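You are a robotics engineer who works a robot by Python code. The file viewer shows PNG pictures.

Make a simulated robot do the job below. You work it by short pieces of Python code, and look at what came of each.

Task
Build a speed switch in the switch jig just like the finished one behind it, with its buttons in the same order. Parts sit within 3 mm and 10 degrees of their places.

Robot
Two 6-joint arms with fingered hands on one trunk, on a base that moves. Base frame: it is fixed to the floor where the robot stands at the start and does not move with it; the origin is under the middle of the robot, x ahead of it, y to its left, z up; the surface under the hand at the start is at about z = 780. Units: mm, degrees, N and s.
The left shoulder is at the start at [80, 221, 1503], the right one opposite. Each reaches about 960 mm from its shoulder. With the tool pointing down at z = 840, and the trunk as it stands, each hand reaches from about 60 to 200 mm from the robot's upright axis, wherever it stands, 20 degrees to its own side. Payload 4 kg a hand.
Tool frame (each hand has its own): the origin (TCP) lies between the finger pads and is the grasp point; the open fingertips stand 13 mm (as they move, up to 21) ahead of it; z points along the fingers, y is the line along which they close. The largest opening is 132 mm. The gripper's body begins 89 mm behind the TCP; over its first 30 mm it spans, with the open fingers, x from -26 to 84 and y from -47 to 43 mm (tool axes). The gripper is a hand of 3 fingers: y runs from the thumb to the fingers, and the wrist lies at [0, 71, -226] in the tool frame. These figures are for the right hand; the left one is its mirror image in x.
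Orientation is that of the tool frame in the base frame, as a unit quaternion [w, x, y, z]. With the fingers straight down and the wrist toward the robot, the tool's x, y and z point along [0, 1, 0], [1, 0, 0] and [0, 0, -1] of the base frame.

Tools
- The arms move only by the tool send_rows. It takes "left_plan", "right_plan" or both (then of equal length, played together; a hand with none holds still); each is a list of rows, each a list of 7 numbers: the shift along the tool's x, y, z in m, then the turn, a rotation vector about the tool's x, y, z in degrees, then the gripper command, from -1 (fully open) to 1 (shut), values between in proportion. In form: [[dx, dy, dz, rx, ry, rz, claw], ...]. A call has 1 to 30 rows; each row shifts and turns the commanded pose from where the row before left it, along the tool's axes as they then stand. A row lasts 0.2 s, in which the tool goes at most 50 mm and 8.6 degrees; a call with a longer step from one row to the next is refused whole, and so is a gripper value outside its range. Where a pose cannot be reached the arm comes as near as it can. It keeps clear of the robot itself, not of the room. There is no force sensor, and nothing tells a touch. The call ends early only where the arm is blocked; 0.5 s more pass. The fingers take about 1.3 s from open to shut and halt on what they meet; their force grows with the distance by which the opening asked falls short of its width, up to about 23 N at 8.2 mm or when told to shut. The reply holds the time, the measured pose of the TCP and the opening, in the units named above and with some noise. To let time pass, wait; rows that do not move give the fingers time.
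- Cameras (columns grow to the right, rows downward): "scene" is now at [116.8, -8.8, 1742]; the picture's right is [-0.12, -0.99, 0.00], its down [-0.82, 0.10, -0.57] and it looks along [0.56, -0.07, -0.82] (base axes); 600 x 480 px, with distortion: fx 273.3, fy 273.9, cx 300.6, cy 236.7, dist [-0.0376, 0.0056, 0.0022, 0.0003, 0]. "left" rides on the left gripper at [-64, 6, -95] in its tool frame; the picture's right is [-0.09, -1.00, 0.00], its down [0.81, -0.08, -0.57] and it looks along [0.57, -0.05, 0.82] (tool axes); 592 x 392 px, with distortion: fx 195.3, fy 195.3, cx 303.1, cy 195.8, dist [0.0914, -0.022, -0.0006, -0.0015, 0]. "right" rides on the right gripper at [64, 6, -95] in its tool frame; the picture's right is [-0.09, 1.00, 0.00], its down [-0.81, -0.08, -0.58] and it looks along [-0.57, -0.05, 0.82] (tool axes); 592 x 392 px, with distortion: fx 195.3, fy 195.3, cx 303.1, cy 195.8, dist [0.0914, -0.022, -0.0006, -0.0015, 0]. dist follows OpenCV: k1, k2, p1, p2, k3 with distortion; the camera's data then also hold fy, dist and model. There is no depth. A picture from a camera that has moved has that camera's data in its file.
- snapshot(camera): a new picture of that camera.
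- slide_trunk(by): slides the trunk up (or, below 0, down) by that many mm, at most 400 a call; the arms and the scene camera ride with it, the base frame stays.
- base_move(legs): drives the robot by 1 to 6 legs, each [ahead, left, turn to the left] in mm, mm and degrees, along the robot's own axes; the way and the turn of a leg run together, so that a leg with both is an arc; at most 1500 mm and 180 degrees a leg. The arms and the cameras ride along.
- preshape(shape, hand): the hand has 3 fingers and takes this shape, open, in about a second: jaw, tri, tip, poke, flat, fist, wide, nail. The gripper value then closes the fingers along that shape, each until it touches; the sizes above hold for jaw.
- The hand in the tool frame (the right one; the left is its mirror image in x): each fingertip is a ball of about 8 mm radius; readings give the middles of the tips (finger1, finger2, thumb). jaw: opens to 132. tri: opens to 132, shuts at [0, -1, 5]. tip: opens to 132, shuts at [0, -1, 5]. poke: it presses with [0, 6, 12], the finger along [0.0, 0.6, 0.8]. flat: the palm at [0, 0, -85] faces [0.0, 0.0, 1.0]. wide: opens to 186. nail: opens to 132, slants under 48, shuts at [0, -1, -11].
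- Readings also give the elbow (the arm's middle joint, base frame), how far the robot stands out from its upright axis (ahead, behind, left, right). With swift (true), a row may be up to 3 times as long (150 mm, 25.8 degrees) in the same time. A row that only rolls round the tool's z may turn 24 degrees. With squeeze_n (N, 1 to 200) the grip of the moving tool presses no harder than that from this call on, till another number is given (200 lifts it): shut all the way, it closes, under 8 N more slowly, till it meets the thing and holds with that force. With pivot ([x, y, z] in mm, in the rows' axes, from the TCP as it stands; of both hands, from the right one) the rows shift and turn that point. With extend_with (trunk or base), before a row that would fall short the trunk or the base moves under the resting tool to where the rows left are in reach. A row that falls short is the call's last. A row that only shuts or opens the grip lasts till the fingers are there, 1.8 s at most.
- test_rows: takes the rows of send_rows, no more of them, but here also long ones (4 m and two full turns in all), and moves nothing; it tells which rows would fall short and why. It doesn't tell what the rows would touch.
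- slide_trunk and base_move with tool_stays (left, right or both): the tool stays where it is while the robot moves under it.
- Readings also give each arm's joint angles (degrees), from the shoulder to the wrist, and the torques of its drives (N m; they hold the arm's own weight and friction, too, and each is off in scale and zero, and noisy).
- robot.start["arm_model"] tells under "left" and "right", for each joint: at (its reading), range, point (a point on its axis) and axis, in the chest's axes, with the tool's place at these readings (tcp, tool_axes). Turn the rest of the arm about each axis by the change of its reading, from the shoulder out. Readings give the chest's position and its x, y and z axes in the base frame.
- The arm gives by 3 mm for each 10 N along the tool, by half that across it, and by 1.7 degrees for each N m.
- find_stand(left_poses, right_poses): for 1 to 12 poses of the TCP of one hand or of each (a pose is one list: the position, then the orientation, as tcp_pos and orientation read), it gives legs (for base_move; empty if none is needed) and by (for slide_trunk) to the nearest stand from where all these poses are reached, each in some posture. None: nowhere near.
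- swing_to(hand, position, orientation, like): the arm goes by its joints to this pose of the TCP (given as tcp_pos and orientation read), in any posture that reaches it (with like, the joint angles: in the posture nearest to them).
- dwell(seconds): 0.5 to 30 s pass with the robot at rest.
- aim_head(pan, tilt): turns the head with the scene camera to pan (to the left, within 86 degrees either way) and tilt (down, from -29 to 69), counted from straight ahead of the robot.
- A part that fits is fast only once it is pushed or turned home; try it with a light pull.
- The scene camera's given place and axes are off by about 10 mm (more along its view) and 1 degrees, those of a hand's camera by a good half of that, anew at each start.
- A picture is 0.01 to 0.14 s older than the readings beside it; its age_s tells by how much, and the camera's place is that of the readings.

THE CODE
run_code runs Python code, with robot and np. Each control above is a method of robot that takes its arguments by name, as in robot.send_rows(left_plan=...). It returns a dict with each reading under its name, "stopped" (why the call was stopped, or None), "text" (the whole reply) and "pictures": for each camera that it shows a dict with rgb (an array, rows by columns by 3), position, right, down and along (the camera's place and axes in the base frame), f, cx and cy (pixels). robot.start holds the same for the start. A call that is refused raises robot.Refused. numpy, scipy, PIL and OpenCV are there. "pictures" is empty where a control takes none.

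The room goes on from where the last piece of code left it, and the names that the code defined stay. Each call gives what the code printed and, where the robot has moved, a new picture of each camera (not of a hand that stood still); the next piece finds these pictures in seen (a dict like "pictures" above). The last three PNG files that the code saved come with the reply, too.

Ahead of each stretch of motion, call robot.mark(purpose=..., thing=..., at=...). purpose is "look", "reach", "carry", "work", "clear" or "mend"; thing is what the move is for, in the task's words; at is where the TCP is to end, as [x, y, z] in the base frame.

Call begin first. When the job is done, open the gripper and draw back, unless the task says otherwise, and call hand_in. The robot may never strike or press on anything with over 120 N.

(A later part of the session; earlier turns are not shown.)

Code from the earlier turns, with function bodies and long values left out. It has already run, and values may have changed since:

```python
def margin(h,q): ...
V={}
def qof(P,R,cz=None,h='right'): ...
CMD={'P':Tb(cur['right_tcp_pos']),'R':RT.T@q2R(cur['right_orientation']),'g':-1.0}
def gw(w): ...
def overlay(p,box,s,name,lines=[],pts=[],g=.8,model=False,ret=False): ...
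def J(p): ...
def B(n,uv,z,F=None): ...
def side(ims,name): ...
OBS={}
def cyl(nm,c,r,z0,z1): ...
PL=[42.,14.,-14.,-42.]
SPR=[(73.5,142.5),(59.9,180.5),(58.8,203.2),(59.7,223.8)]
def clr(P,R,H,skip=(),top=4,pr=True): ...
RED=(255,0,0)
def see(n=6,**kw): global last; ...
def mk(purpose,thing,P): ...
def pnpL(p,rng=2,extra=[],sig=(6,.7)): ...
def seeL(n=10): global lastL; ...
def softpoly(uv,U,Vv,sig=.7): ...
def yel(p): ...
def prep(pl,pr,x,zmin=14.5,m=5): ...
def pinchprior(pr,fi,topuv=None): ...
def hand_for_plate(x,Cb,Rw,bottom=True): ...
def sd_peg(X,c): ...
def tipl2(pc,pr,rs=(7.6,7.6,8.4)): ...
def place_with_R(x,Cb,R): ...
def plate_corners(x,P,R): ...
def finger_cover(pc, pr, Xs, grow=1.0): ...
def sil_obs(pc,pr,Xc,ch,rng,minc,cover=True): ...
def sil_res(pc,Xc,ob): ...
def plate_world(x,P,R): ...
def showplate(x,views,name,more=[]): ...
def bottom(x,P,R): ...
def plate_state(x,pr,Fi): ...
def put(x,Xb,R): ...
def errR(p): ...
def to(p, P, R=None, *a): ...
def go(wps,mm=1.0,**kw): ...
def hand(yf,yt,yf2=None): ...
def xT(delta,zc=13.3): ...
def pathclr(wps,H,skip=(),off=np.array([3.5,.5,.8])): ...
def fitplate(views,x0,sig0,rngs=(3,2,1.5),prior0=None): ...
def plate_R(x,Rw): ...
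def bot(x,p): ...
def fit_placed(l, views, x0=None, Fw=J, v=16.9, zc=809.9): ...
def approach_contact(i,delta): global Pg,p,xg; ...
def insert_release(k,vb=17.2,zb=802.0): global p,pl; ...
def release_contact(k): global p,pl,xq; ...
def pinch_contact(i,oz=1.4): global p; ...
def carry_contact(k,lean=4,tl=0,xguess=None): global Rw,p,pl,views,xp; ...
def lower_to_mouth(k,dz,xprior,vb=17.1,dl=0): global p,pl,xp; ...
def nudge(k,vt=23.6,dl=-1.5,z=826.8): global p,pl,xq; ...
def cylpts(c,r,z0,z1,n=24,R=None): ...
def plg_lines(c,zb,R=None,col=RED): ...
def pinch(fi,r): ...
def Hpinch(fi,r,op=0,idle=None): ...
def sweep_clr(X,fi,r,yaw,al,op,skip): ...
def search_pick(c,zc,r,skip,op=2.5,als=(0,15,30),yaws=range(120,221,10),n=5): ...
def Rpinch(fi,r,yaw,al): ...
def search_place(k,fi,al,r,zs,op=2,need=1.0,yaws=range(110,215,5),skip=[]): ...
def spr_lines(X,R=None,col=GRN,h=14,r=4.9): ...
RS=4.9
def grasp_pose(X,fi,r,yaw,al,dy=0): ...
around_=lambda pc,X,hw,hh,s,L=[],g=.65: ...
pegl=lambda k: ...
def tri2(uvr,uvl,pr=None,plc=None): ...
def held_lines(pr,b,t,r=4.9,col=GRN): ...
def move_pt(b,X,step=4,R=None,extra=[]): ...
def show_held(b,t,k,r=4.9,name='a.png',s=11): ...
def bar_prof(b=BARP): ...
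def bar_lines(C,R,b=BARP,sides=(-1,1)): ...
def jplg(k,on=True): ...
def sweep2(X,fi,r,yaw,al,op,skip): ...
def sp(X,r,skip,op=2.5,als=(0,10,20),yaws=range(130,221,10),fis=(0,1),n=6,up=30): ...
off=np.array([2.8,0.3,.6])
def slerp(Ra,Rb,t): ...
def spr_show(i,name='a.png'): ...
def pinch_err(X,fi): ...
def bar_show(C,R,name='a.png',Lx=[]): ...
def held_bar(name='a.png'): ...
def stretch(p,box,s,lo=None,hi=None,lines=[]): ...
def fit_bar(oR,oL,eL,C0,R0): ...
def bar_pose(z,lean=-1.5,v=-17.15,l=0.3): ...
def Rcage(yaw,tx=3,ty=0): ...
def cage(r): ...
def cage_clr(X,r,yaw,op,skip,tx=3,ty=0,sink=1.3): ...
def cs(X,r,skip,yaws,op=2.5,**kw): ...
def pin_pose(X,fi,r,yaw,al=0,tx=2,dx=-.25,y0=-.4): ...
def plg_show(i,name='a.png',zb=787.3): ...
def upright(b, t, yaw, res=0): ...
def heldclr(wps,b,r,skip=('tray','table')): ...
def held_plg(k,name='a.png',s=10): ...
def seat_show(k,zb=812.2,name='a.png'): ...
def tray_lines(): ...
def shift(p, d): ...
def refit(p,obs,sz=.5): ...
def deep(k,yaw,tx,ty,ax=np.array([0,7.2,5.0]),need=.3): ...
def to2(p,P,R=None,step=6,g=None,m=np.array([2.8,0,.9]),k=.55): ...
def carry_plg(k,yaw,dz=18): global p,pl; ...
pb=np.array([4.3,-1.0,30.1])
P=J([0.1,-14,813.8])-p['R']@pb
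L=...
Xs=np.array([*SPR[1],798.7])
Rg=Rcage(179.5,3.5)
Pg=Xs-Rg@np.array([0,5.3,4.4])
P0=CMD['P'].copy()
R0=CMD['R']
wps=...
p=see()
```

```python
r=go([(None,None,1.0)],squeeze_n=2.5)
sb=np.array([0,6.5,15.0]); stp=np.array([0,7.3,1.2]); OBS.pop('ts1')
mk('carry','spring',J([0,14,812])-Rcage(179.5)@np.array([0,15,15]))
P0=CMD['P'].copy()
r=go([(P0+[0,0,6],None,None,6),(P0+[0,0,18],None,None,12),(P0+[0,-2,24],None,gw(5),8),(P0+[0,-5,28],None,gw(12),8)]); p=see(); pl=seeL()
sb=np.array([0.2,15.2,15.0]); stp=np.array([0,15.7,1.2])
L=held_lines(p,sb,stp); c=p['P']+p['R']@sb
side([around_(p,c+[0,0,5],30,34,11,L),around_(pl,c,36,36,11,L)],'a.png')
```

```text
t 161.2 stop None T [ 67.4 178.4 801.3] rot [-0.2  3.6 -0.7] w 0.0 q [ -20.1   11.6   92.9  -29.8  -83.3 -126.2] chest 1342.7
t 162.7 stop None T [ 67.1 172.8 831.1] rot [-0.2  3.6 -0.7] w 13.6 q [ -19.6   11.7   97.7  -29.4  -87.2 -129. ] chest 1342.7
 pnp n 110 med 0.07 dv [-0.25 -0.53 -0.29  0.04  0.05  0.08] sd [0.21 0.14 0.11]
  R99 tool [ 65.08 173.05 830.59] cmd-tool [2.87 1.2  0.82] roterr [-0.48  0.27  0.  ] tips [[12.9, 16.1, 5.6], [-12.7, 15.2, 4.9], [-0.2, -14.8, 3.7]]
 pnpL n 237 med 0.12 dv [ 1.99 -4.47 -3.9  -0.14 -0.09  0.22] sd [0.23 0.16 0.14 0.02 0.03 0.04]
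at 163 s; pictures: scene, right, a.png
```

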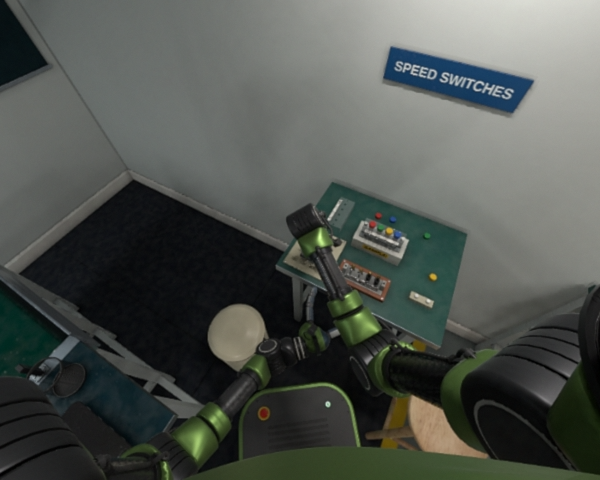

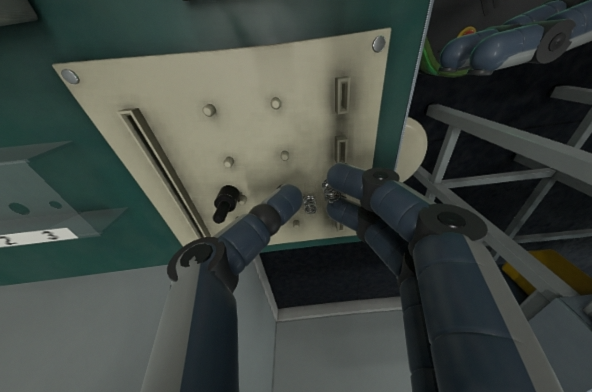

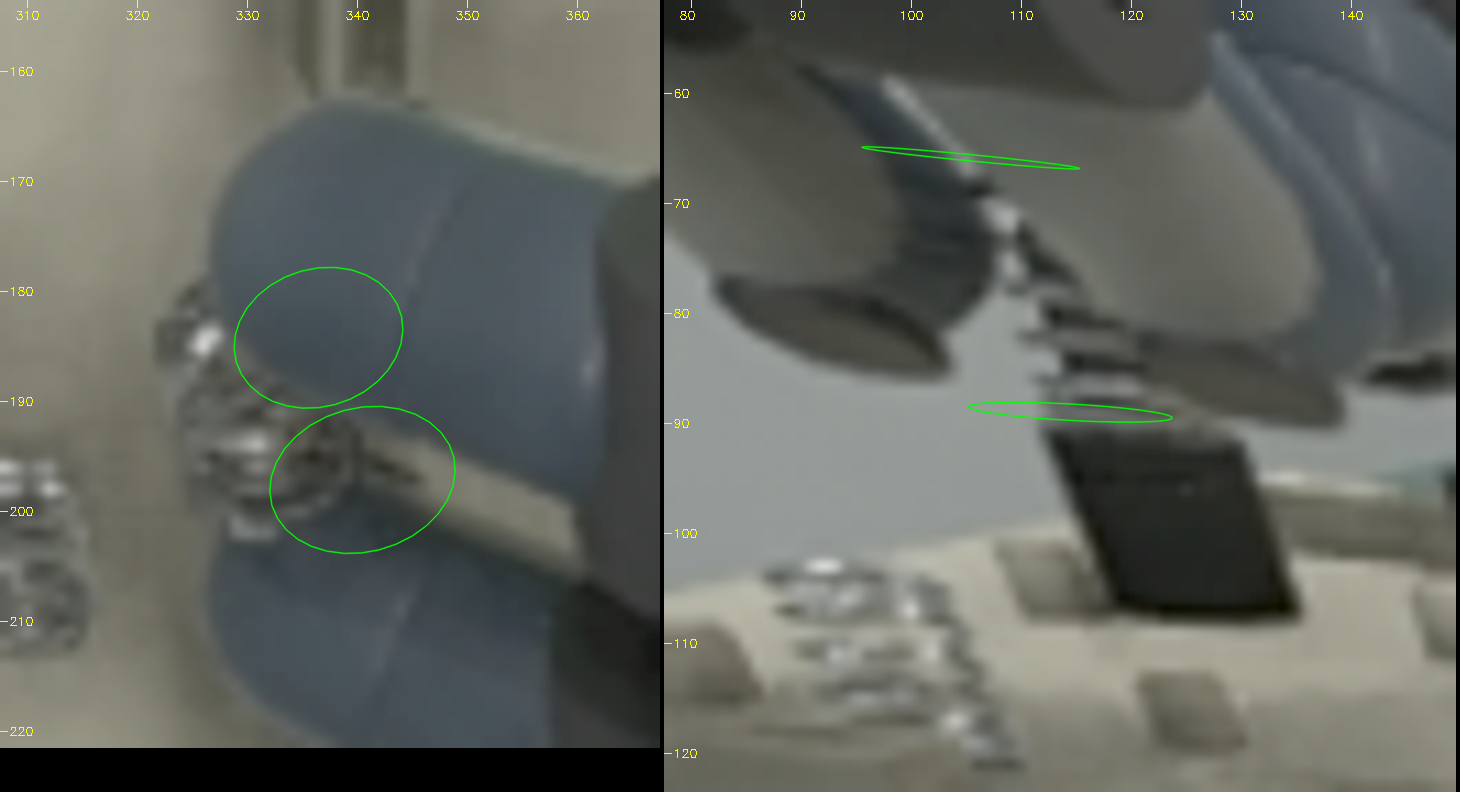

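```python
mk('mend','spring',CMD['P'])
r=go([(None,None,1.0)],squeeze_n=5); p=see(); pl=seeL()
sb=np.array([0,6.5,15.0]); stp=np.array([0,7.3,1.2])
L=held_lines(p,sb,stp); c=p['P']+p['R']@sb
side([around_(p,c+[0,0,5],30,34,11,L),around_(pl,c,36,36,11,L)],'a.png')
```

```text
t 164.0 stop None T [ 67.1 172.8 831.2] rot [-0.2  3.6 -0.7] w 0.2 q [ -19.6   11.7   97.7  -29.4  -87.2 -129. ] chest 1342.7
 pnp n 106 med 0.07 dv [-0.35 -0.61 -0.3   0.02  0.03  0.08] sd [0.22 0.14 0.12]
  R100 tool [ 65.06 173.04 830.64] cmd-tool [2.9  1.21 0.76] roterr [-0.51  0.26  0.01] tips [[11.7, 3.1, 4.2], [-11.8, 3.3, 2.9], [-0.6, -3.4, 1.6]]
 pnpL n 235 med 0.11 dv [ 1.98 -4.48 -3.88 -0.14 -0.09  0.21] sd [0.23 0.16 0.14 0.02 0.03 0.04]
at 164 s; pictures: scene, right, a.png
```

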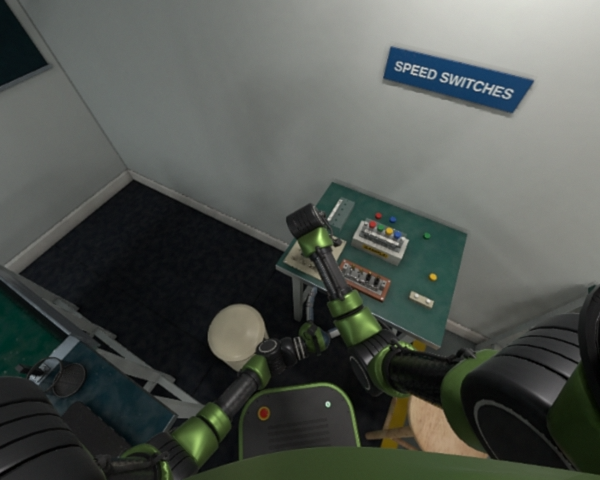

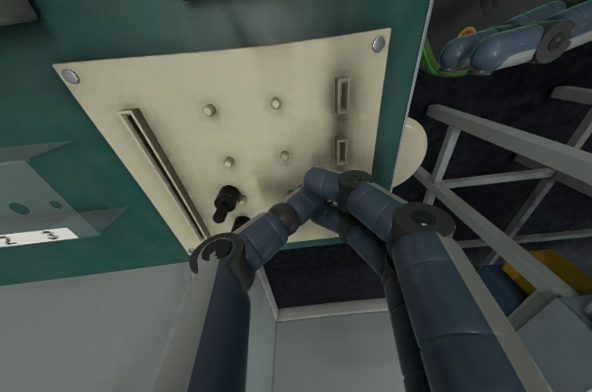

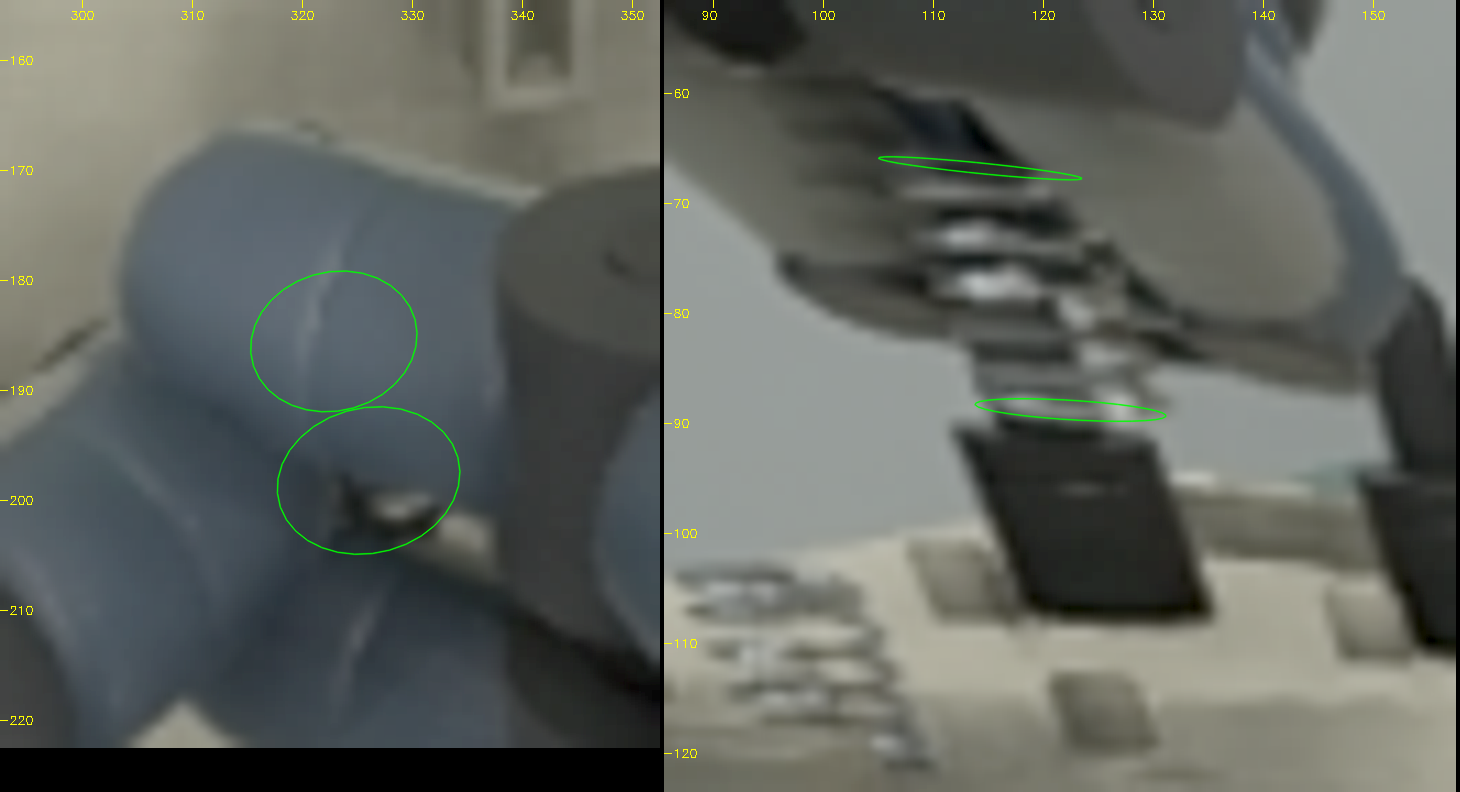

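```python
sb=np.array([0.1,8.3,15.0]); stp=np.array([0,8.7,1.2])
P=np.array([64.5,177.5,790.3])-p['R']@sb; print(P); clr(P,p['R'],hand(3.2,-3.4)); clr(P,p['R'],hand(15,-15))
r=go([to2(p,P+[0,0,9],None,18),to2(p,P,None,9)]); r=go([(None,None,gw(5)),(None,None,gw(10))]); p=see(); pl=seeL()
sb=np.array([0.1,17.5,15.0]); stp=np.array([0,17.8,1.2])
L=held_lines(p,sb,stp); c=p['P']+p['R']@sb; print(c)
side([around_(p,c+[0,0,5],30,34,11,L),around_(pl,c+[0,0,5],36,36,11,L)],'a.png')
```

```text
[ 73.74 177.55 804.74]
[(1.9, 'ts2', 'f2:1'), (4.1, 'tpega2', 'f2:0'), (4.2, 'tpega1', 'f1:0'), (5.4, 'tray', 'th:0')]
[(4.5, 'ts2', 'f2:0'), (4.7, 'tray', 'th:0'), (5.4, 'trim1', 'f1:2'), (5.4, 'trim2', 'f2:2')]
t 165.3 stop None T [ 74.8 175.9 804.8] rot [-0.3  3.5 -0.7] w 0.2 q [ -19.1   12.2   92.6  -29.4  -83.  -127.2] chest 1342.7
t 166.5 stop None T [ 74.8 176.1 804.7] rot [-0.2  3.6 -0.7] w 11.0 q [ -19.1   12.2   92.6  -29.4  -82.9 -127.2] chest 1342.7
 pnp n 114 med 0.05 dv [ 0.31 -0.52 -0.25  0.05  0.02  0.03] sd [0.19 0.1  0.08]
  R101 tool [ 73.34 177.2  804.35] cmd-tool [3.24 0.89 1.23] roterr [-0.46  0.27  0.03] tips [[12.5, 16.0, 5.7], [-12.7, 15.6, 5.2], [-0.4, -14.0, 4.4]]
 pnpL n 223 med 0.12 dv [ 1.99 -4.46 -3.89 -0.14 -0.09  0.21] sd [0.23 0.16 0.14 0.03 0.03 0.04]
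[ 54.92 177.28 790.5 ]
at 167 s; pictures: scene, right, a.png
```

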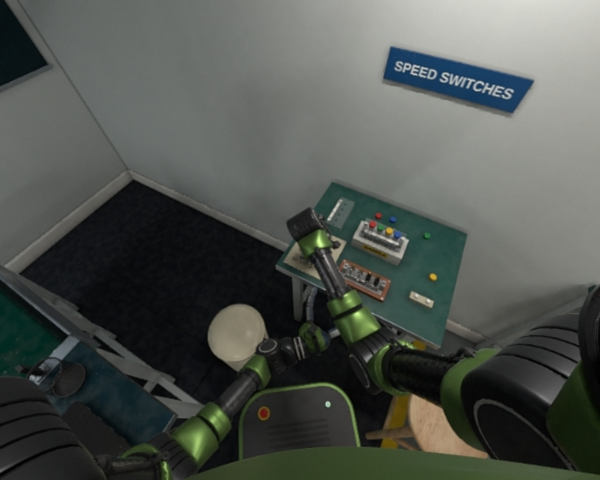

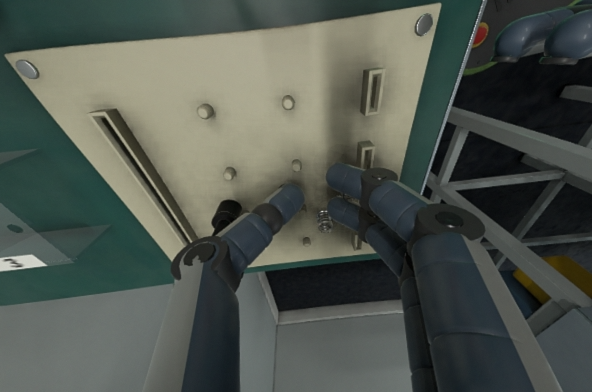

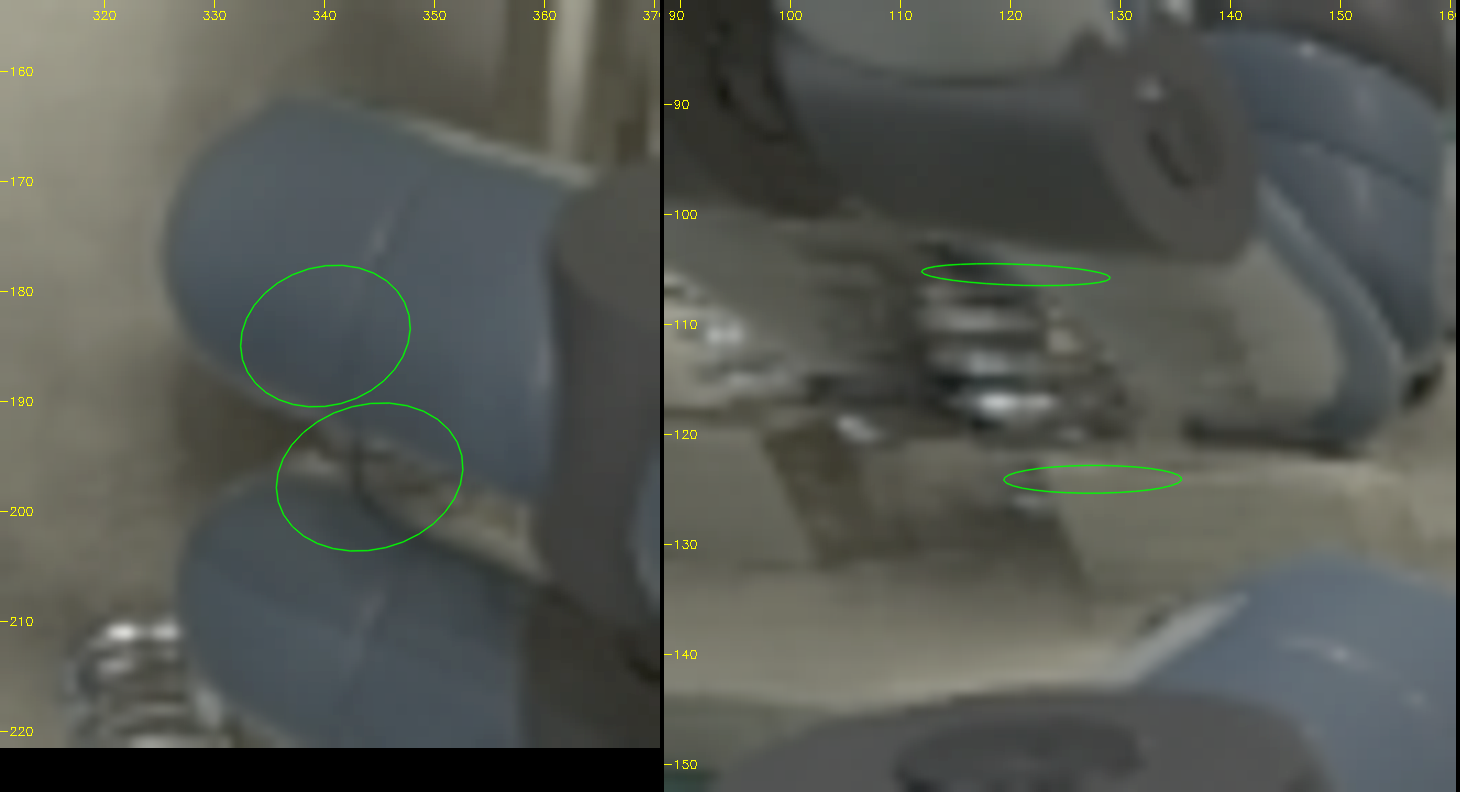

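```python
La=spr_lines([51.3,177.3,787.3]); Lb=held_lines(p,np.array([0.1,20.7,15.0]),np.array([0,21,1.2]),col=RED)
side([stretch(pl,(100,96,140,136),18,lo=30,hi=150),stretch(pl,(100,96,140,136),18,lo=30,hi=150,lines=La+Lb)],'a.png')
side([stretch(p,(330,180,364,212),20,lo=25,hi=110),stretch(p,(330,180,364,212),20,lo=25,hi=110,lines=La+Lb)],'b.png')
```

```text
at 167 s; pictures: a.png, b.png
```

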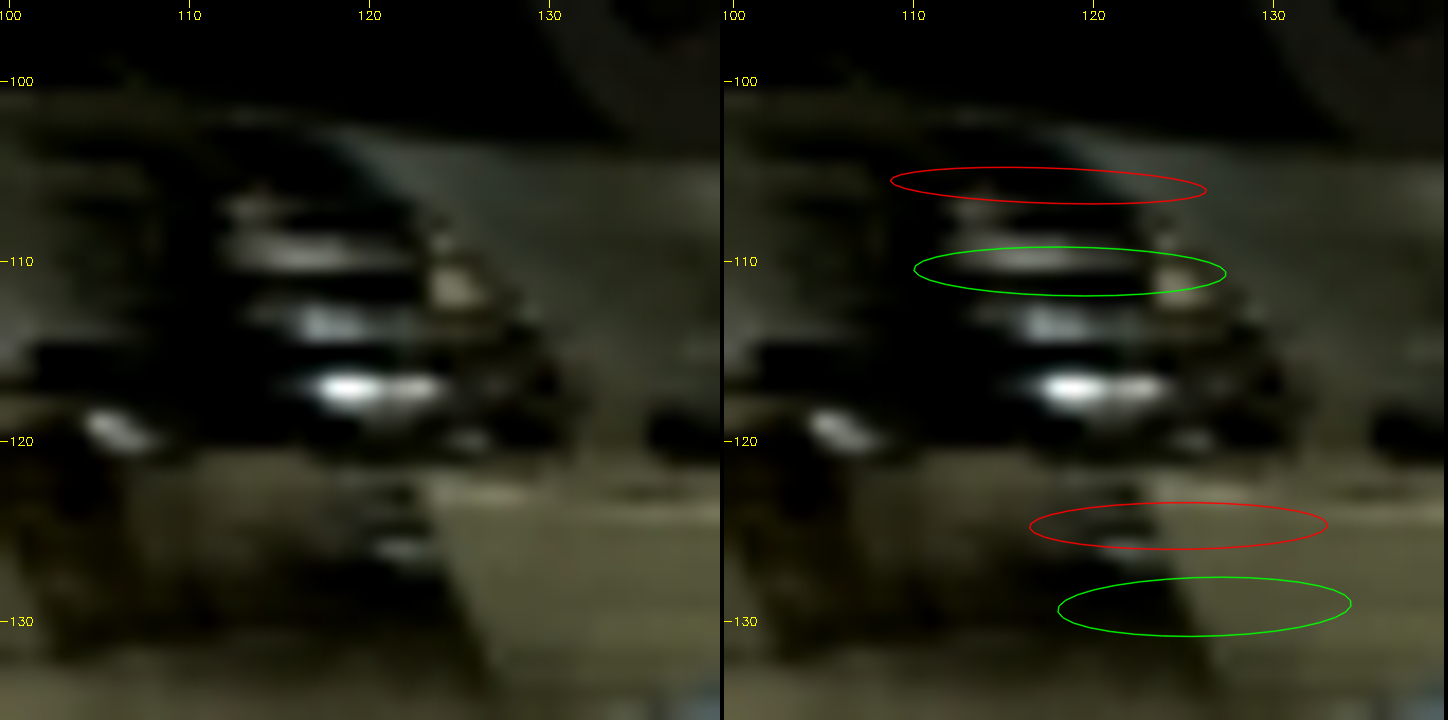

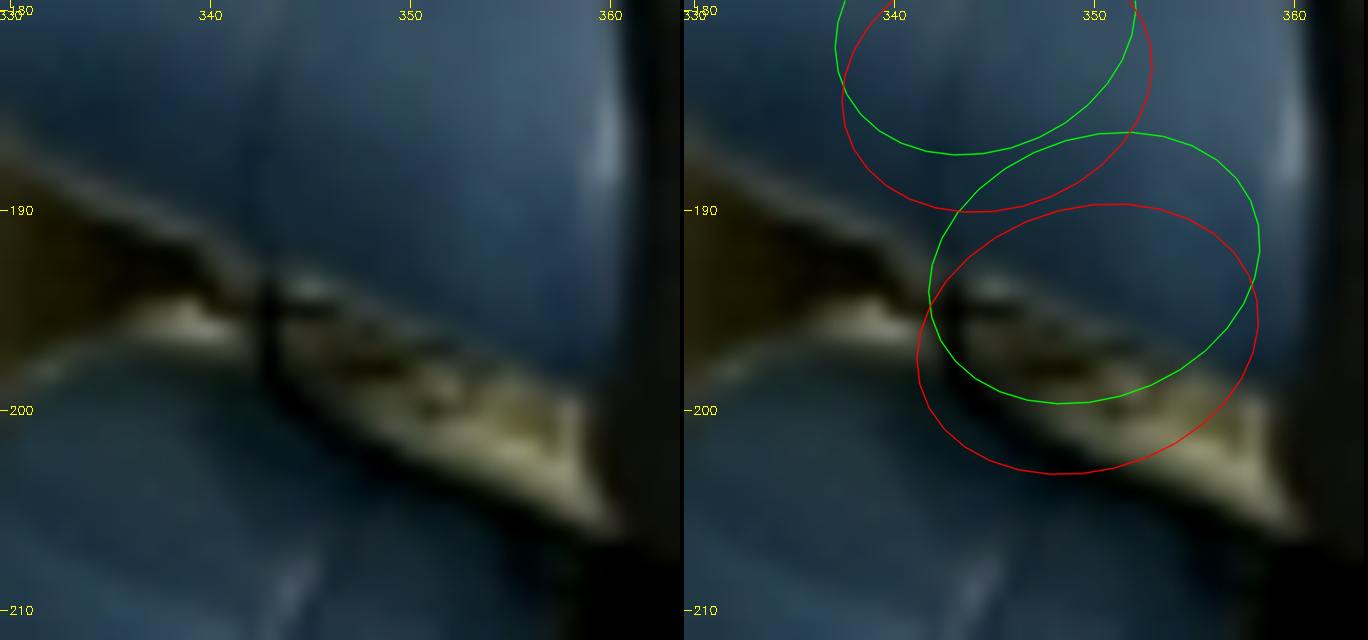

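```python
sb=np.array([0.1,20.7,15.3]); stp=np.array([0,21.2,1.4])
Rp=upright(sb,stp,179.5); Pp=J([0,14,811.5])-Rp@sb; print(Pp,Rp[:,2]); 
for d in (0,2,4): clr(Pp+[d,0,0],Rp,hand(15.6,-14),skip=['peg1'],top=5)
mk('carry','spring',Pp)
P0=CMD['P'].copy(); R0=CMD['R']
wps=[(P0+[0,0,6],None,None,6),(P0+[0,0,18],None,None,12),(P0+[2,-10,36],None,None,21),(P0+[8,-42,51],slerp(R0,Rp,.5),None,36),(Pp+off+[0,36,30],Rp,None,42),(Pp+off+[0,9,27],Rp,None,30),(Pp+off+[-1,0,17],Rp,None,14)]
pathclr(wps,hand(15.6,-14)); heldclr(wps,sb,5)
r=go(wps); p=see(); pl=seeL(); show_held(sb,stp,1)
```

```text
[ 97.97  11.84 826.05] [-0.04  0.01 -1.  ]
[(0.9, 'jpb2', 'f1:3'), (4.0, 'c1', 'f1:0'), (4.2, 'jps2', 'f1:3'), (5.9, 'peg0', 'f2:1'), (5.9, 'peg2', 'f1:1')]
[(0.9, 'jpb2', 'f1:3'), (2.3, 'c1', 'f1:0'), (4.1, 'jps2', 'f1:4'), (5.1, 'c0', 'f2:0'), (5.2, 'c2', 'f1:0')]
[(0.8, 'c1', 'f1:0'), (1.2, 'jpb2', 'f1:3'), (3.9, 'c0', 'f2:0'), (4.0, 'c2', 'f1:0'), (4.0, 'jps2', 'f1:5')]
clear [6.3, 14.2, 33.7, 51.4, 27.7, 14.6, 14.7, 14.3, 4.1] margin [32, 30, 28, 27, 27, 28, 28, 25, 25]
held [5.8, 14.1, 31.2, 46.9, 36.8, 13.3, 12.2, 14.9, 5.5]
t 169.2 stop None T [ 99.4  10.5 842.7] rot [ 0.4  2.  -0.7] w 9.6 q [  -0.2   -2.5  116.7  -21.1  -82.2 -147. ] chest 1342.8
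 pnp n 224 med 0.18 dv [ 0.39 -0.37  0.64 -0.01 -0.02  0.02] sd [0.16 0.1  0.08]
  R102 tool [ 97.47  11.2  843.41] cmd-tool [2.3  0.94 0.24] roterr [ 0.03 -0.09 -0.11] tips [[12.6, 12.8, 5.6], [-11.1, 12.7, 4.2], [-0.4, -14.0, 4.4]]
 pnpL n 202 med 0.14 dv [ 1.99 -4.62 -3.92 -0.13 -0.06  0.21] sd [0.23 0.16 0.14 0.02 0.03 0.04]
foot [ -0.47  13.41 828.83]
at 169 s; pictures: scene, right, a.png
```

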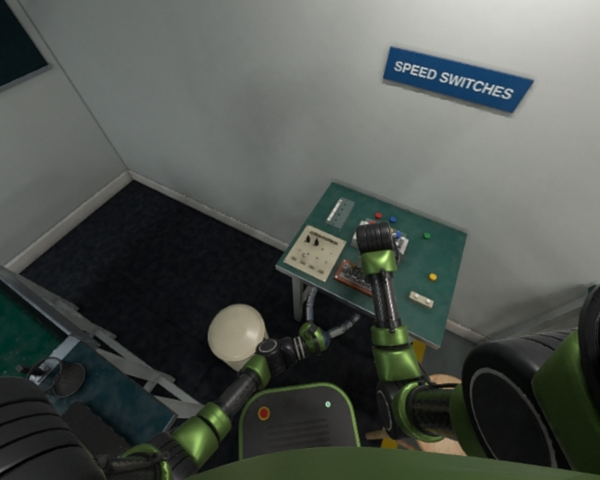

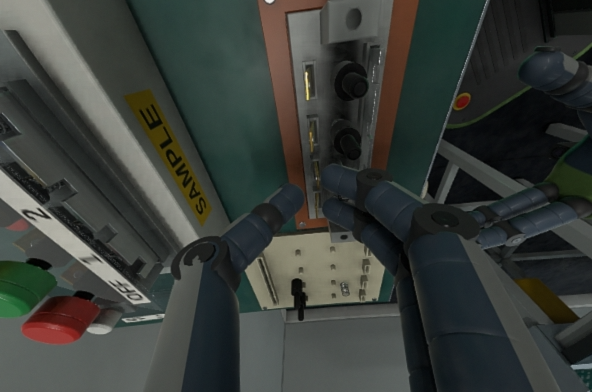

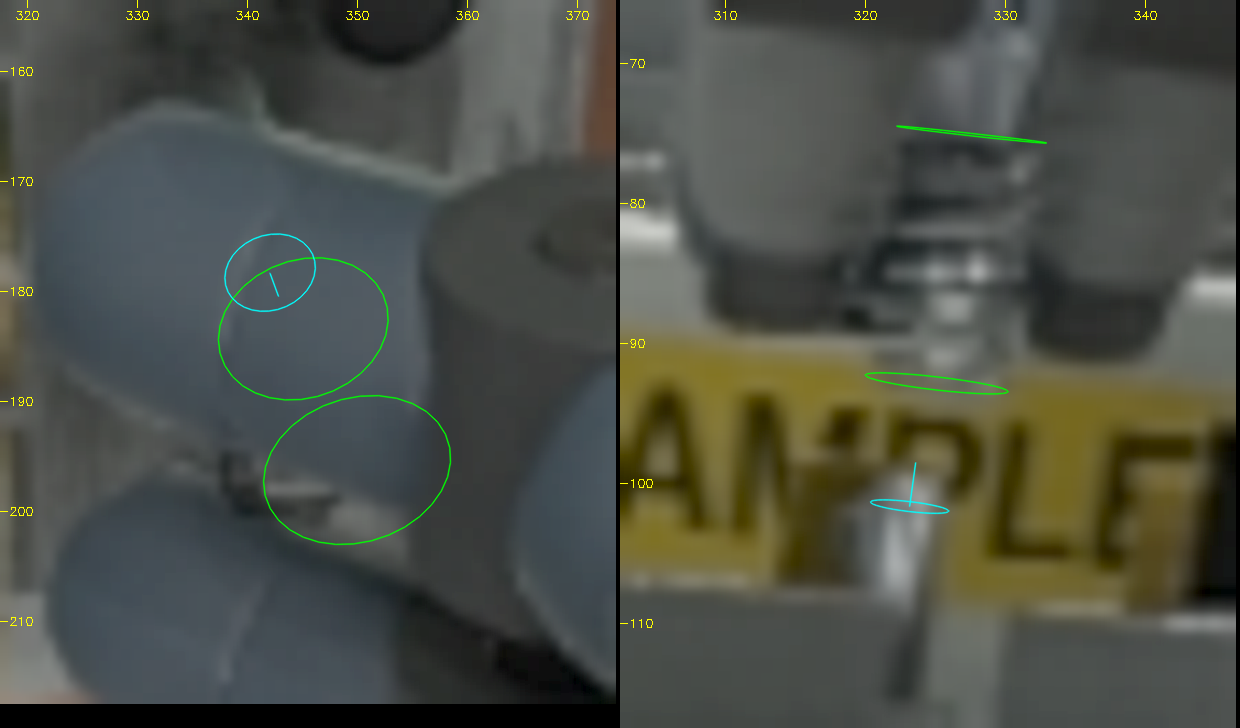

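```python
sb=np.array([0.8,19.6,15.0]); stp=np.array([0,18.8,1.3])
Rp=upright(sb,stp,179.5,res=.3); print(Rp[:,2])
r=go([to2(p,J([0,14,825.8])-Rp@sb,Rp,3,k=.3)]); p=see(); pl=seeL(); show_held(sb,stp,1)
```

```text
[ 0.04  0.04 -1.  ]
t 170.1 stop None T [ 97.3  11.1 840.4] rot [ 2.2 -1.9 -0.3] w 8.0 q [  -1.1   -5.4  118.5  -22.6  -77.3 -144.9] chest 1342.8
 pnp n 218 med 0.13 dv [ 1.13 -1.06  1.28  0.03 -0.01  0.06] sd [0.15 0.11 0.08]
  R103 tool [ 96.    12.13 841.72] cmd-tool [2.16 0.56 0.33] roterr [-0.13  0.33  0.15] tips [[12.2, 13.0, 5.8], [-11.8, 14.3, 5.6], [-0.4, -14.0, 4.4]]
 pnpL n 208 med 0.15 dv [ 1.95 -4.71 -3.93 -0.13 -0.04  0.22] sd [0.23 0.16 0.15 0.02 0.03 0.04]
foot [  0.18  13.97 826.05]
at 170 s; pictures: scene, right, a.png
```

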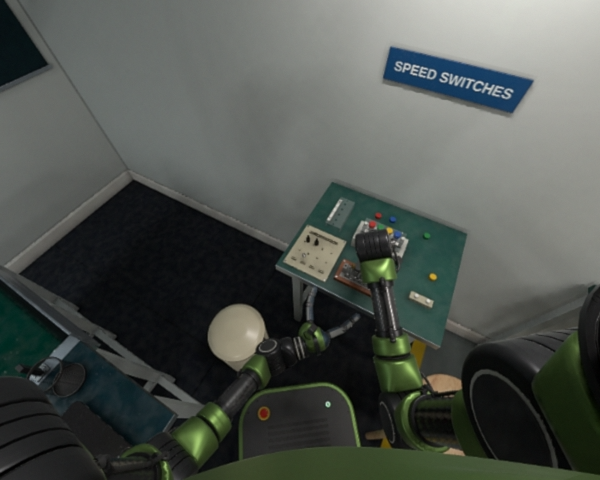

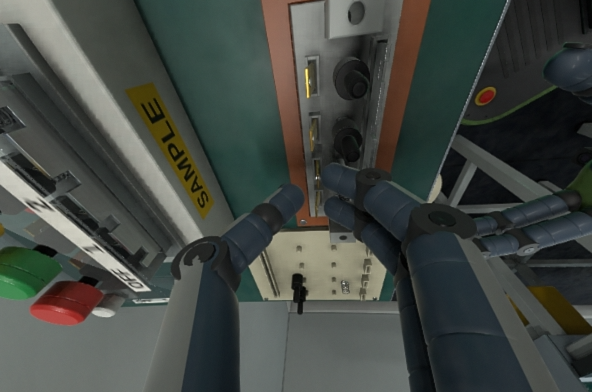

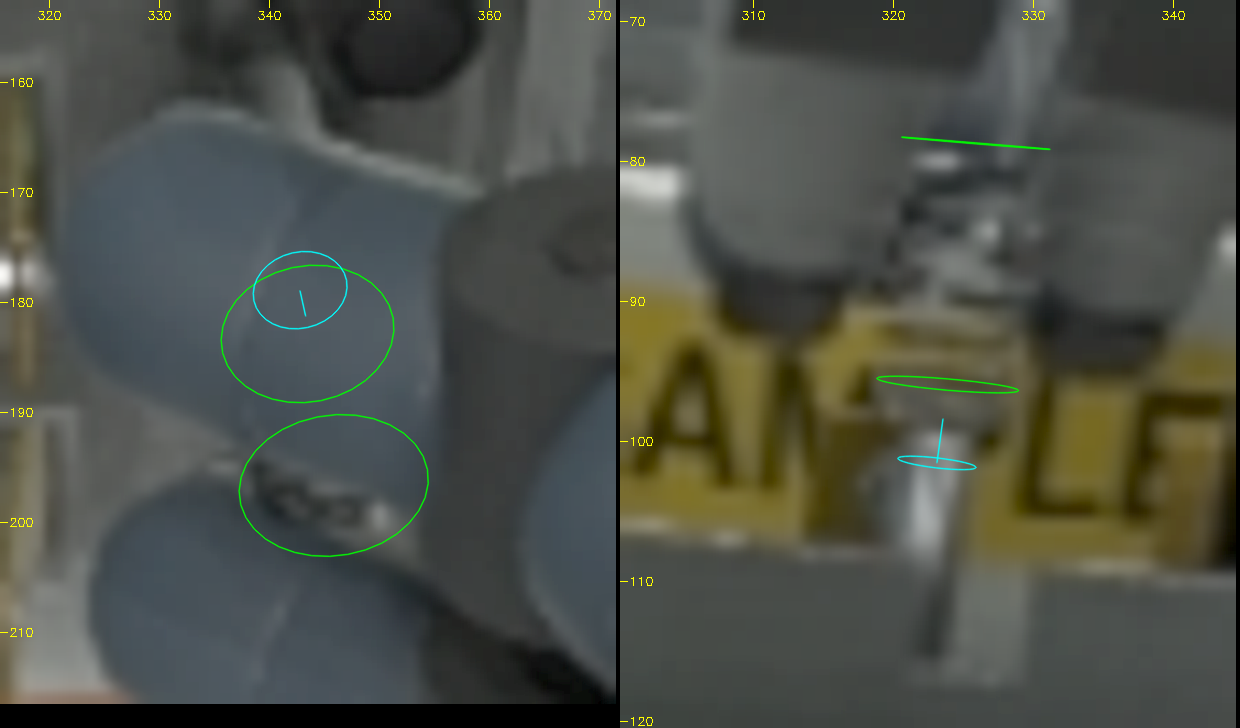

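```python
sb=np.array([0.8,19.9,15.0]); stp=np.array([0,19.2,1.3])
r=go([to(p,J([0,14,819.8])-p['R']@sb,p['R'],2.1)]); p=see(); pl=seeL(); show_held(sb,stp,1)
for z in (819.8,815,813): clr(J([0,14,z])-p['R']@sb,p['R'],hand(13.4,-14),skip=['peg1'],top=5)
```

```text
t 171.5 stop None T [ 98.3  12.  834.4] rot [ 2.2 -1.7 -0.3] w 9.9 q [  -1.    -5.7  117.5  -22.6  -76.3 -144.6] chest 1342.6
 pnp n 220 med 0.15 dv [ 0.04 -1.16  0.96  0.07  0.03  0.02] sd [0.14 0.1  0.07]
  R104 tool [ 96.19  11.84 834.27] cmd-tool [2.09 0.88 1.53] roterr [-0.11  0.48  0.19] tips [[12.7, 12.9, 4.8], [-12.0, 13.8, 5.0], [-0.4, -14.0, 4.4]]
 pnpL n 208 med 0.14 dv [ 1.89 -4.77 -3.7  -0.12 -0.05  0.23] sd [0.23 0.16 0.14 0.02 0.03 0.04]
foot [  0.03  13.67 818.64]
[(3.0, 'jpb2', 'f1:1'), (4.4, 'jps2', 'f1:4'), (5.6, 'c1', 'f1:0'), (8.2, 'c0', 'f2:0'), (8.2, 'c2', 'f1:0')]
[(1.5, 'jpb2', 'f1:2'), (3.5, 'c1', 'f1:0'), (4.4, 'jps2', 'f1:4'), (6.3, 'c0', 'f2:0'), (6.6, 'c2', 'f1:0')]
[(1.2, 'jpb2', 'f1:3'), (3.2, 'c1', 'f1:0'), (4.4, 'jps2', 'f1:4'), (5.9, 'c0', 'f2:0'), (6.1, 'peg0', 'f2:1')]
at 172 s; pictures: scene, right, a.png
```

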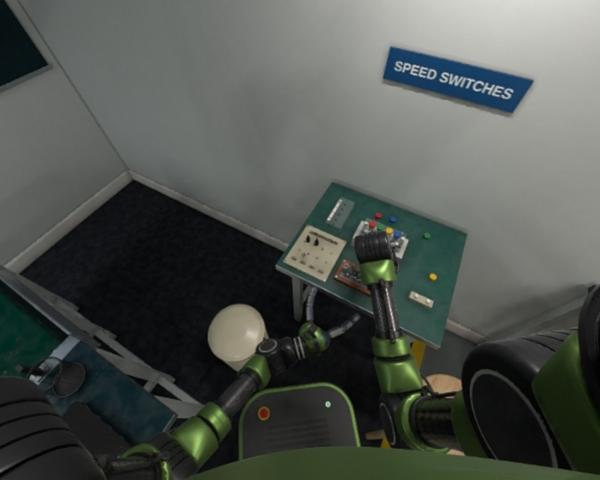

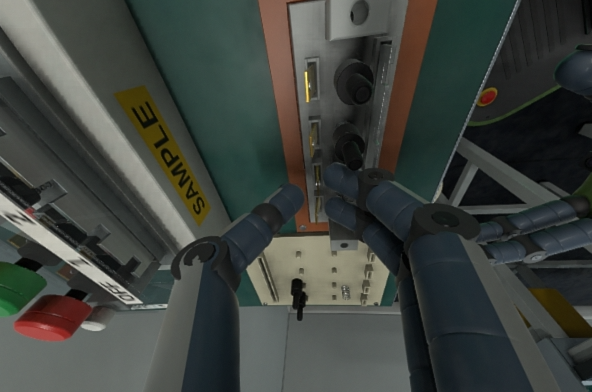

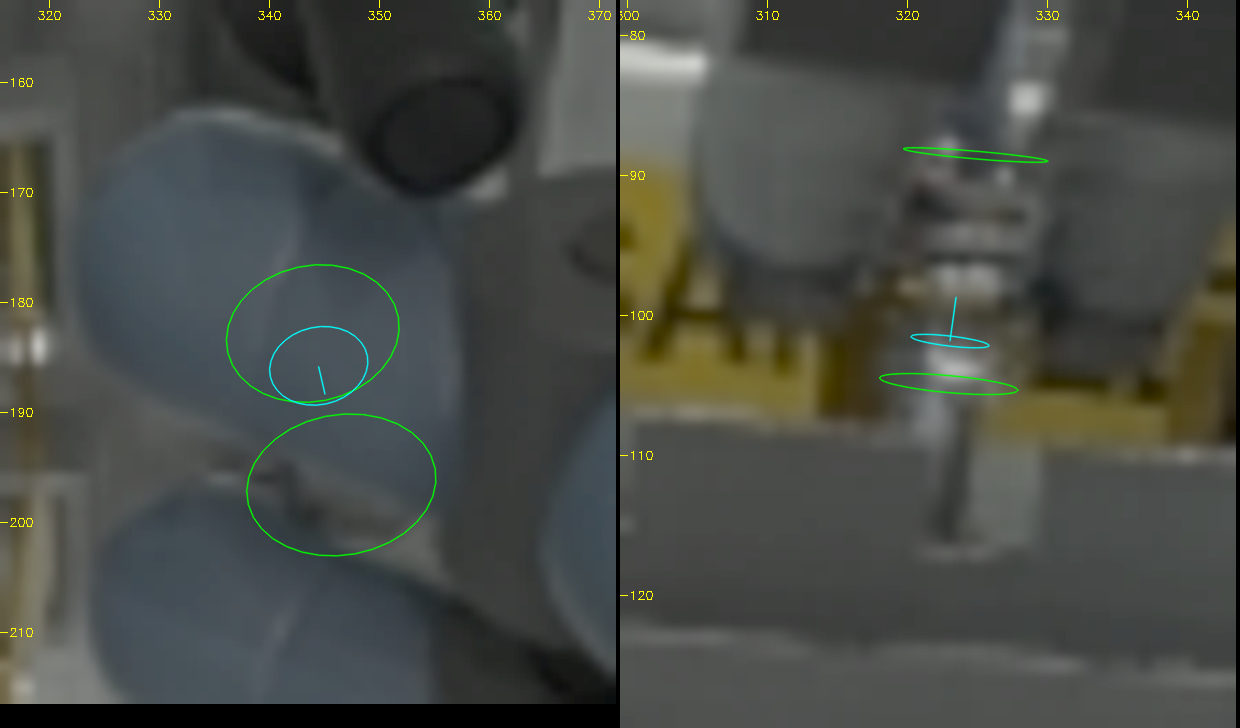

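```python
P=J([0.4,14.4,812.7])-p['R']@sb
r=go([to(p,P,p['R'],3)]); 
mk('clear','spring',CMD['P']+[3,0,30])
r=go([(CMD['P']+[2.2,0.3,0],None,None,3)]); p=see(); pl=seeL(); show_held(sb,stp,1); clr(p['P'],p['R'],hand(13.4,-14),skip=['peg1'],top=5)
```

```text
t 172.9 stop None T [ 98.9  11.7 829. ] rot [ 2.2 -1.9 -0.3] w 9.7 q [  -1.1   -5.8  116.8  -22.8  -75.4 -144.1] chest 1342.7
t 173.5 stop None T [100.5  12.3 829.4] rot [ 2.2 -1.9 -0.3] w 9.6 q [  -0.9   -5.6  116.6  -22.6  -75.3 -144.3] chest 1342.7
 pnp n 227 med 0.2 dv [ 0.09 -0.62  0.23  0.09  0.    0.13] sd [0.14 0.09 0.07]
  R105 tool [ 98.7   12.62 829.72] cmd-tool [2.16 1.12 0.14] roterr [-0.08  0.41  0.17] tips [[11.9, 13.1, 5.5], [-12.0, 14.2, 4.5], [-0.4, -14.0, 4.4]]
 pnpL n 205 med 0.14 dv [ 1.91 -4.8  -3.75 -0.11 -0.02  0.24] sd [0.23 0.16 0.14 0.02 0.03 0.04]
foot [  2.55  14.49 814.07]
[(1.0, 'c1', 'f1:0'), (2.0, 'jpb2', 'f1:3'), (4.1, 'c0', 'f2:0'), (4.6, 'jps2', 'f1:5'), (5.3, 'c2', 'f1:0')]
at 174 s; pictures: scene, right, a.png
```

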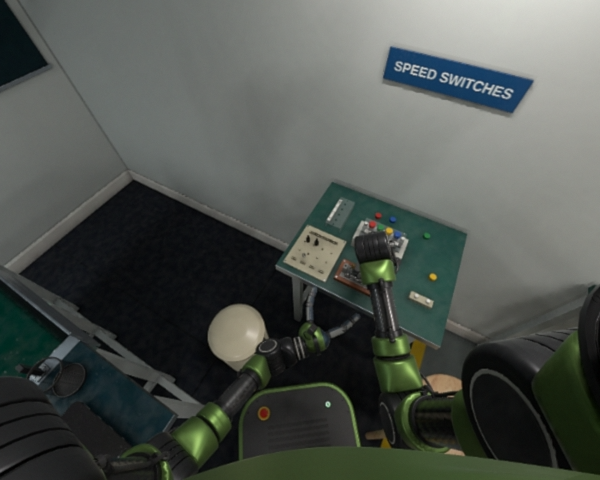

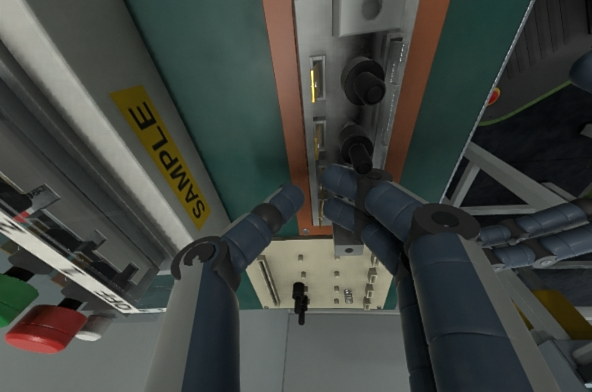

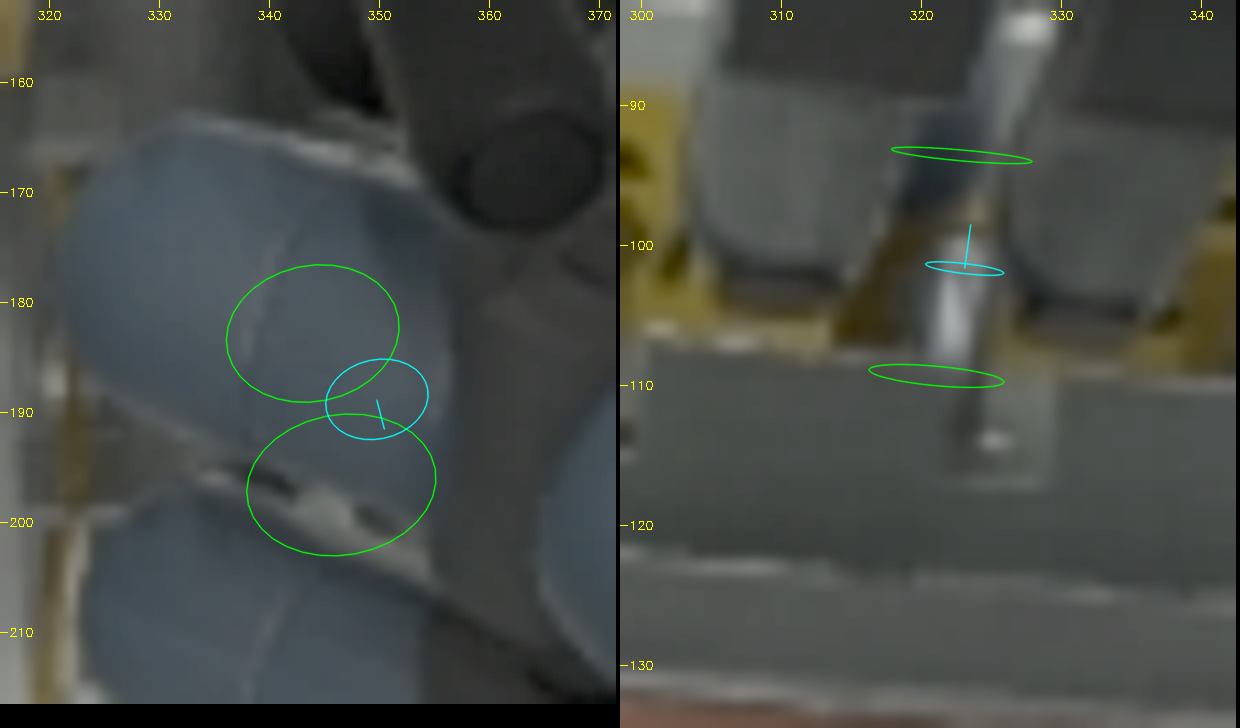

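```python
cyl('s1',J([0,PL[1],0])[:2],4.9,798,812.2)
print(B('R99',(308.3,208.3),801.3))
overlay(V['R99'],(295,185,325,220),14,'a.png',spr_lines([*SPR[2],787.3]),g=.7)
o=sp([*SPR[2],797.8],RS,['ts2'],op=2.5,als=(0,5,10),yaws=range(130,221,5),n=14)
for fi in (0,1):
    for al in (0,5,10): print(fi,al,search_place(0,fi,al,RS,np.arange(838,824,-.5),op=1.5,need=.6))
```

```text
[ 68.68 202.38 801.3 ]
   ('f1', 215, 10, 10, [(1.3, 'trim2'), (2.1, 'tpega3')])
   ('f1', 210, 10, 15, [(1.2, 'trim3'), (2.5, 'tpega3')])
   ('f1', 215, 5, 11, [(0.3, 'trim2'), (1.7, 'trim3')])
   ('f1', 210, 5, 16, [(0.1, 'trim3'), (1.8, 'trim2')])
   ('f1', 190, 10, 37, [(0.1, 'trim3'), (0.6, 'trim2')])
   ('f1', 205, 10, 21, [(0.1, 'trim3'), (2.7, 'tray')])
   ('f1', 185, 10, 36, [(0.0, 'trim2'), (1.1, 'trim3')])
   ('f1', 220, 10, 4, [(-0.2, 'trim2'), (2.0, 'tpega3')])
   ('f1', 210, 0, 17, [(-0.6, 'trim3'), (0.9, 'trim2')])
   ('f1', 185, 5, 34, [(-0.5, 'trim3'), (-0.3, 'trim2')])
   ('f2', 220, 5, 4, [(-0.5, 'trim2'), (0.6, 'tpega2')])
   ('f1', 180, 10, 34, [(-0.4, 'trim2'), (2.1, 'trim3')])
   ('f2', 220, 10, 4, [(-0.4, 'trim2'), (1.7, 'tpega2')])
   ('f1', 195, 10, 32, [(-0.5, 'trim3'), (1.2, 'trim2')])
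0 0 []
0 5 [(np.float64(836.5), 130, 5), (np.float64(837.0), 135, 8), (np.float64(837.0), 140, 10), (np.float64(837.0), 145, 13)]
0 10 [(np.float64(834.5), 120, 3), (np.float64(835.0), 125, 5), (np.float64(835.0), 130, 8), (np.float64(835.5), 135, 11)]
1 0 [(np.float64(831.0), 180, 28), (np.float64(831.0), 185, 24), (np.float64(831.0), 190, 19), (np.float64(831.0), 195, 13)]
1 5 [(np.float64(831.0), 180, 26), (np.float64(831.0), 185, 22), (np.float64(831.5), 175, 23), (np.float64(831.5), 190, 17)]
1 10 [(np.float64(831.0), 175, 19), (np.float64(831.0), 180, 22), (np.float64(831.5), 185, 20), (np.float64(831.5), 190, 16)]
at 174 s; pictures: a.png
```

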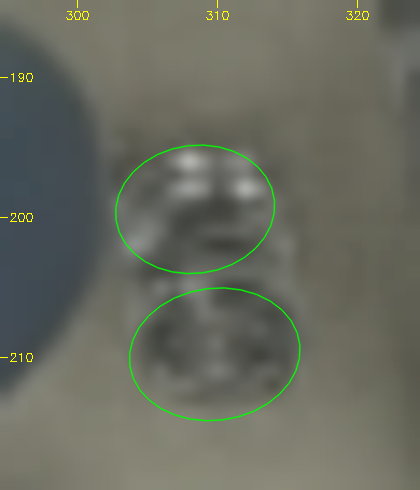

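```python
for z in (798,798.6):
    print(z); o=sp([*SPR[2],z],RS,['ts2'],op=2.0,als=(0,5,10,15),yaws=range(130,221,5),n=8,fis=(1,))
# wedge grip at the end peg: how deep can it go for different turns?
def deepw(k,yaw,tx,ty,ys,yf,yt,need=.4):
    R=Rcage(yaw,tx,ty); H=hand(yf,yt); best=None
    for z in np.arange(828,805,-.5):
        P=J([0,PL[k],z])-R@np.array([0,ys,15]); Xs_=P+H[:,:3]@R.T
        o=sorted((round(float((f(Xs_)-H[:,3]).min()),1),kk) for kk,f in OBS.items() if kk!='peg%d'%k)
        if o[0][0]<need: break
        best=(float(z),round(margin('right',qof(P,R))),o[0][1])
    return best
for yaw in (125,130,140,150,200,205,210): print(yaw,[deepw(0,yaw,2,0,ys,yf,-yf) for ys,yf in ((15,14),(25,24),(20,14))])
```

```text
798
   ('f2', 220, 5, 4, [(-0.1, 'trim2'), (0.7, 'tpega2')])
   ('f2', 220, 10, 4, [(-0.0, 'trim2'), (1.9, 'tpega2')])
   ('f2', 220, 0, 4, [(-0.3, 'tpega2'), (-0.3, 'trim2')])
   ('f2', 220, 15, 4, [(0.0, 'trim2'), (2.8, 'tpega2')])
   ('f2', 215, 10, 9, [(-0.3, 'trim2'), (1.8, 'tpega2')])
   ('f2', 215, 0, 10, [(-0.6, 'trim2'), (0.9, 'tpega2')])
   ('f2', 215, 5, 10, [(-0.5, 'trim2'), (1.7, 'tpega2')])
   ('f2', 215, 15, 9, [(-0.3, 'trim2'), (1.8, 'tpega2')])
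798.6
   ('f2', 220, 5, 4, [(0.3, 'trim2'), (1.2, 'tpega2')])
   ('f2', 220, 15, 4, [(0.4, 'trim2'), (3.1, 'tpega2')])
   ('f2', 220, 0, 4, [(0.1, 'tpega2'), (0.2, 'trim2')])
   ('f2', 220, 10, 4, [(0.3, 'trim2'), (2.3, 'tpega2')])
   ('f2', 215, 15, 9, [(0.1, 'trim2'), (2.1, 'tpega2')])
   ('f2', 215, 0, 10, [(-0.2, 'trim2'), (1.2, 'tpega2')])
   ('f2', 215, 5, 10, [(-0.1, 'trim2'), (2.1, 'tpega2')])
   ('f2', 215, 10, 9, [(0.0, 'trim2'), (2.1, 'tpega2')])
125 [(821.5, 4, 'post1'), (821.5, 5, 'post1'), (821.5, 4, 'c1')]
130 [(822.0, 7, 'post1'), (822.0, 8, 'post1'), (820.5, 7, 'c1')]
140 [(824.0, 12, 'post1'), (824.0, 13, 'post1'), (820.0, 13, 'post1')]
150 [(825.5, 18, 'post1'), (825.5, 18, 'post1'), (822.5, 18, 'post1')]
200 [(827.0, 8, 'post1'), (827.0, 8, 'post1'), (827.5, 8, 'post1')]
205 [(826.5, 3, 'post1'), (826.5, 3, 'post1'), (827.5, 3, 'post1')]
210 [(826.5, -2, 'post1'), (826.5, -2, 'post1'), (827.5, -2, 'post1')]
at 174 s; pictures: none, as the robot has not moved
```

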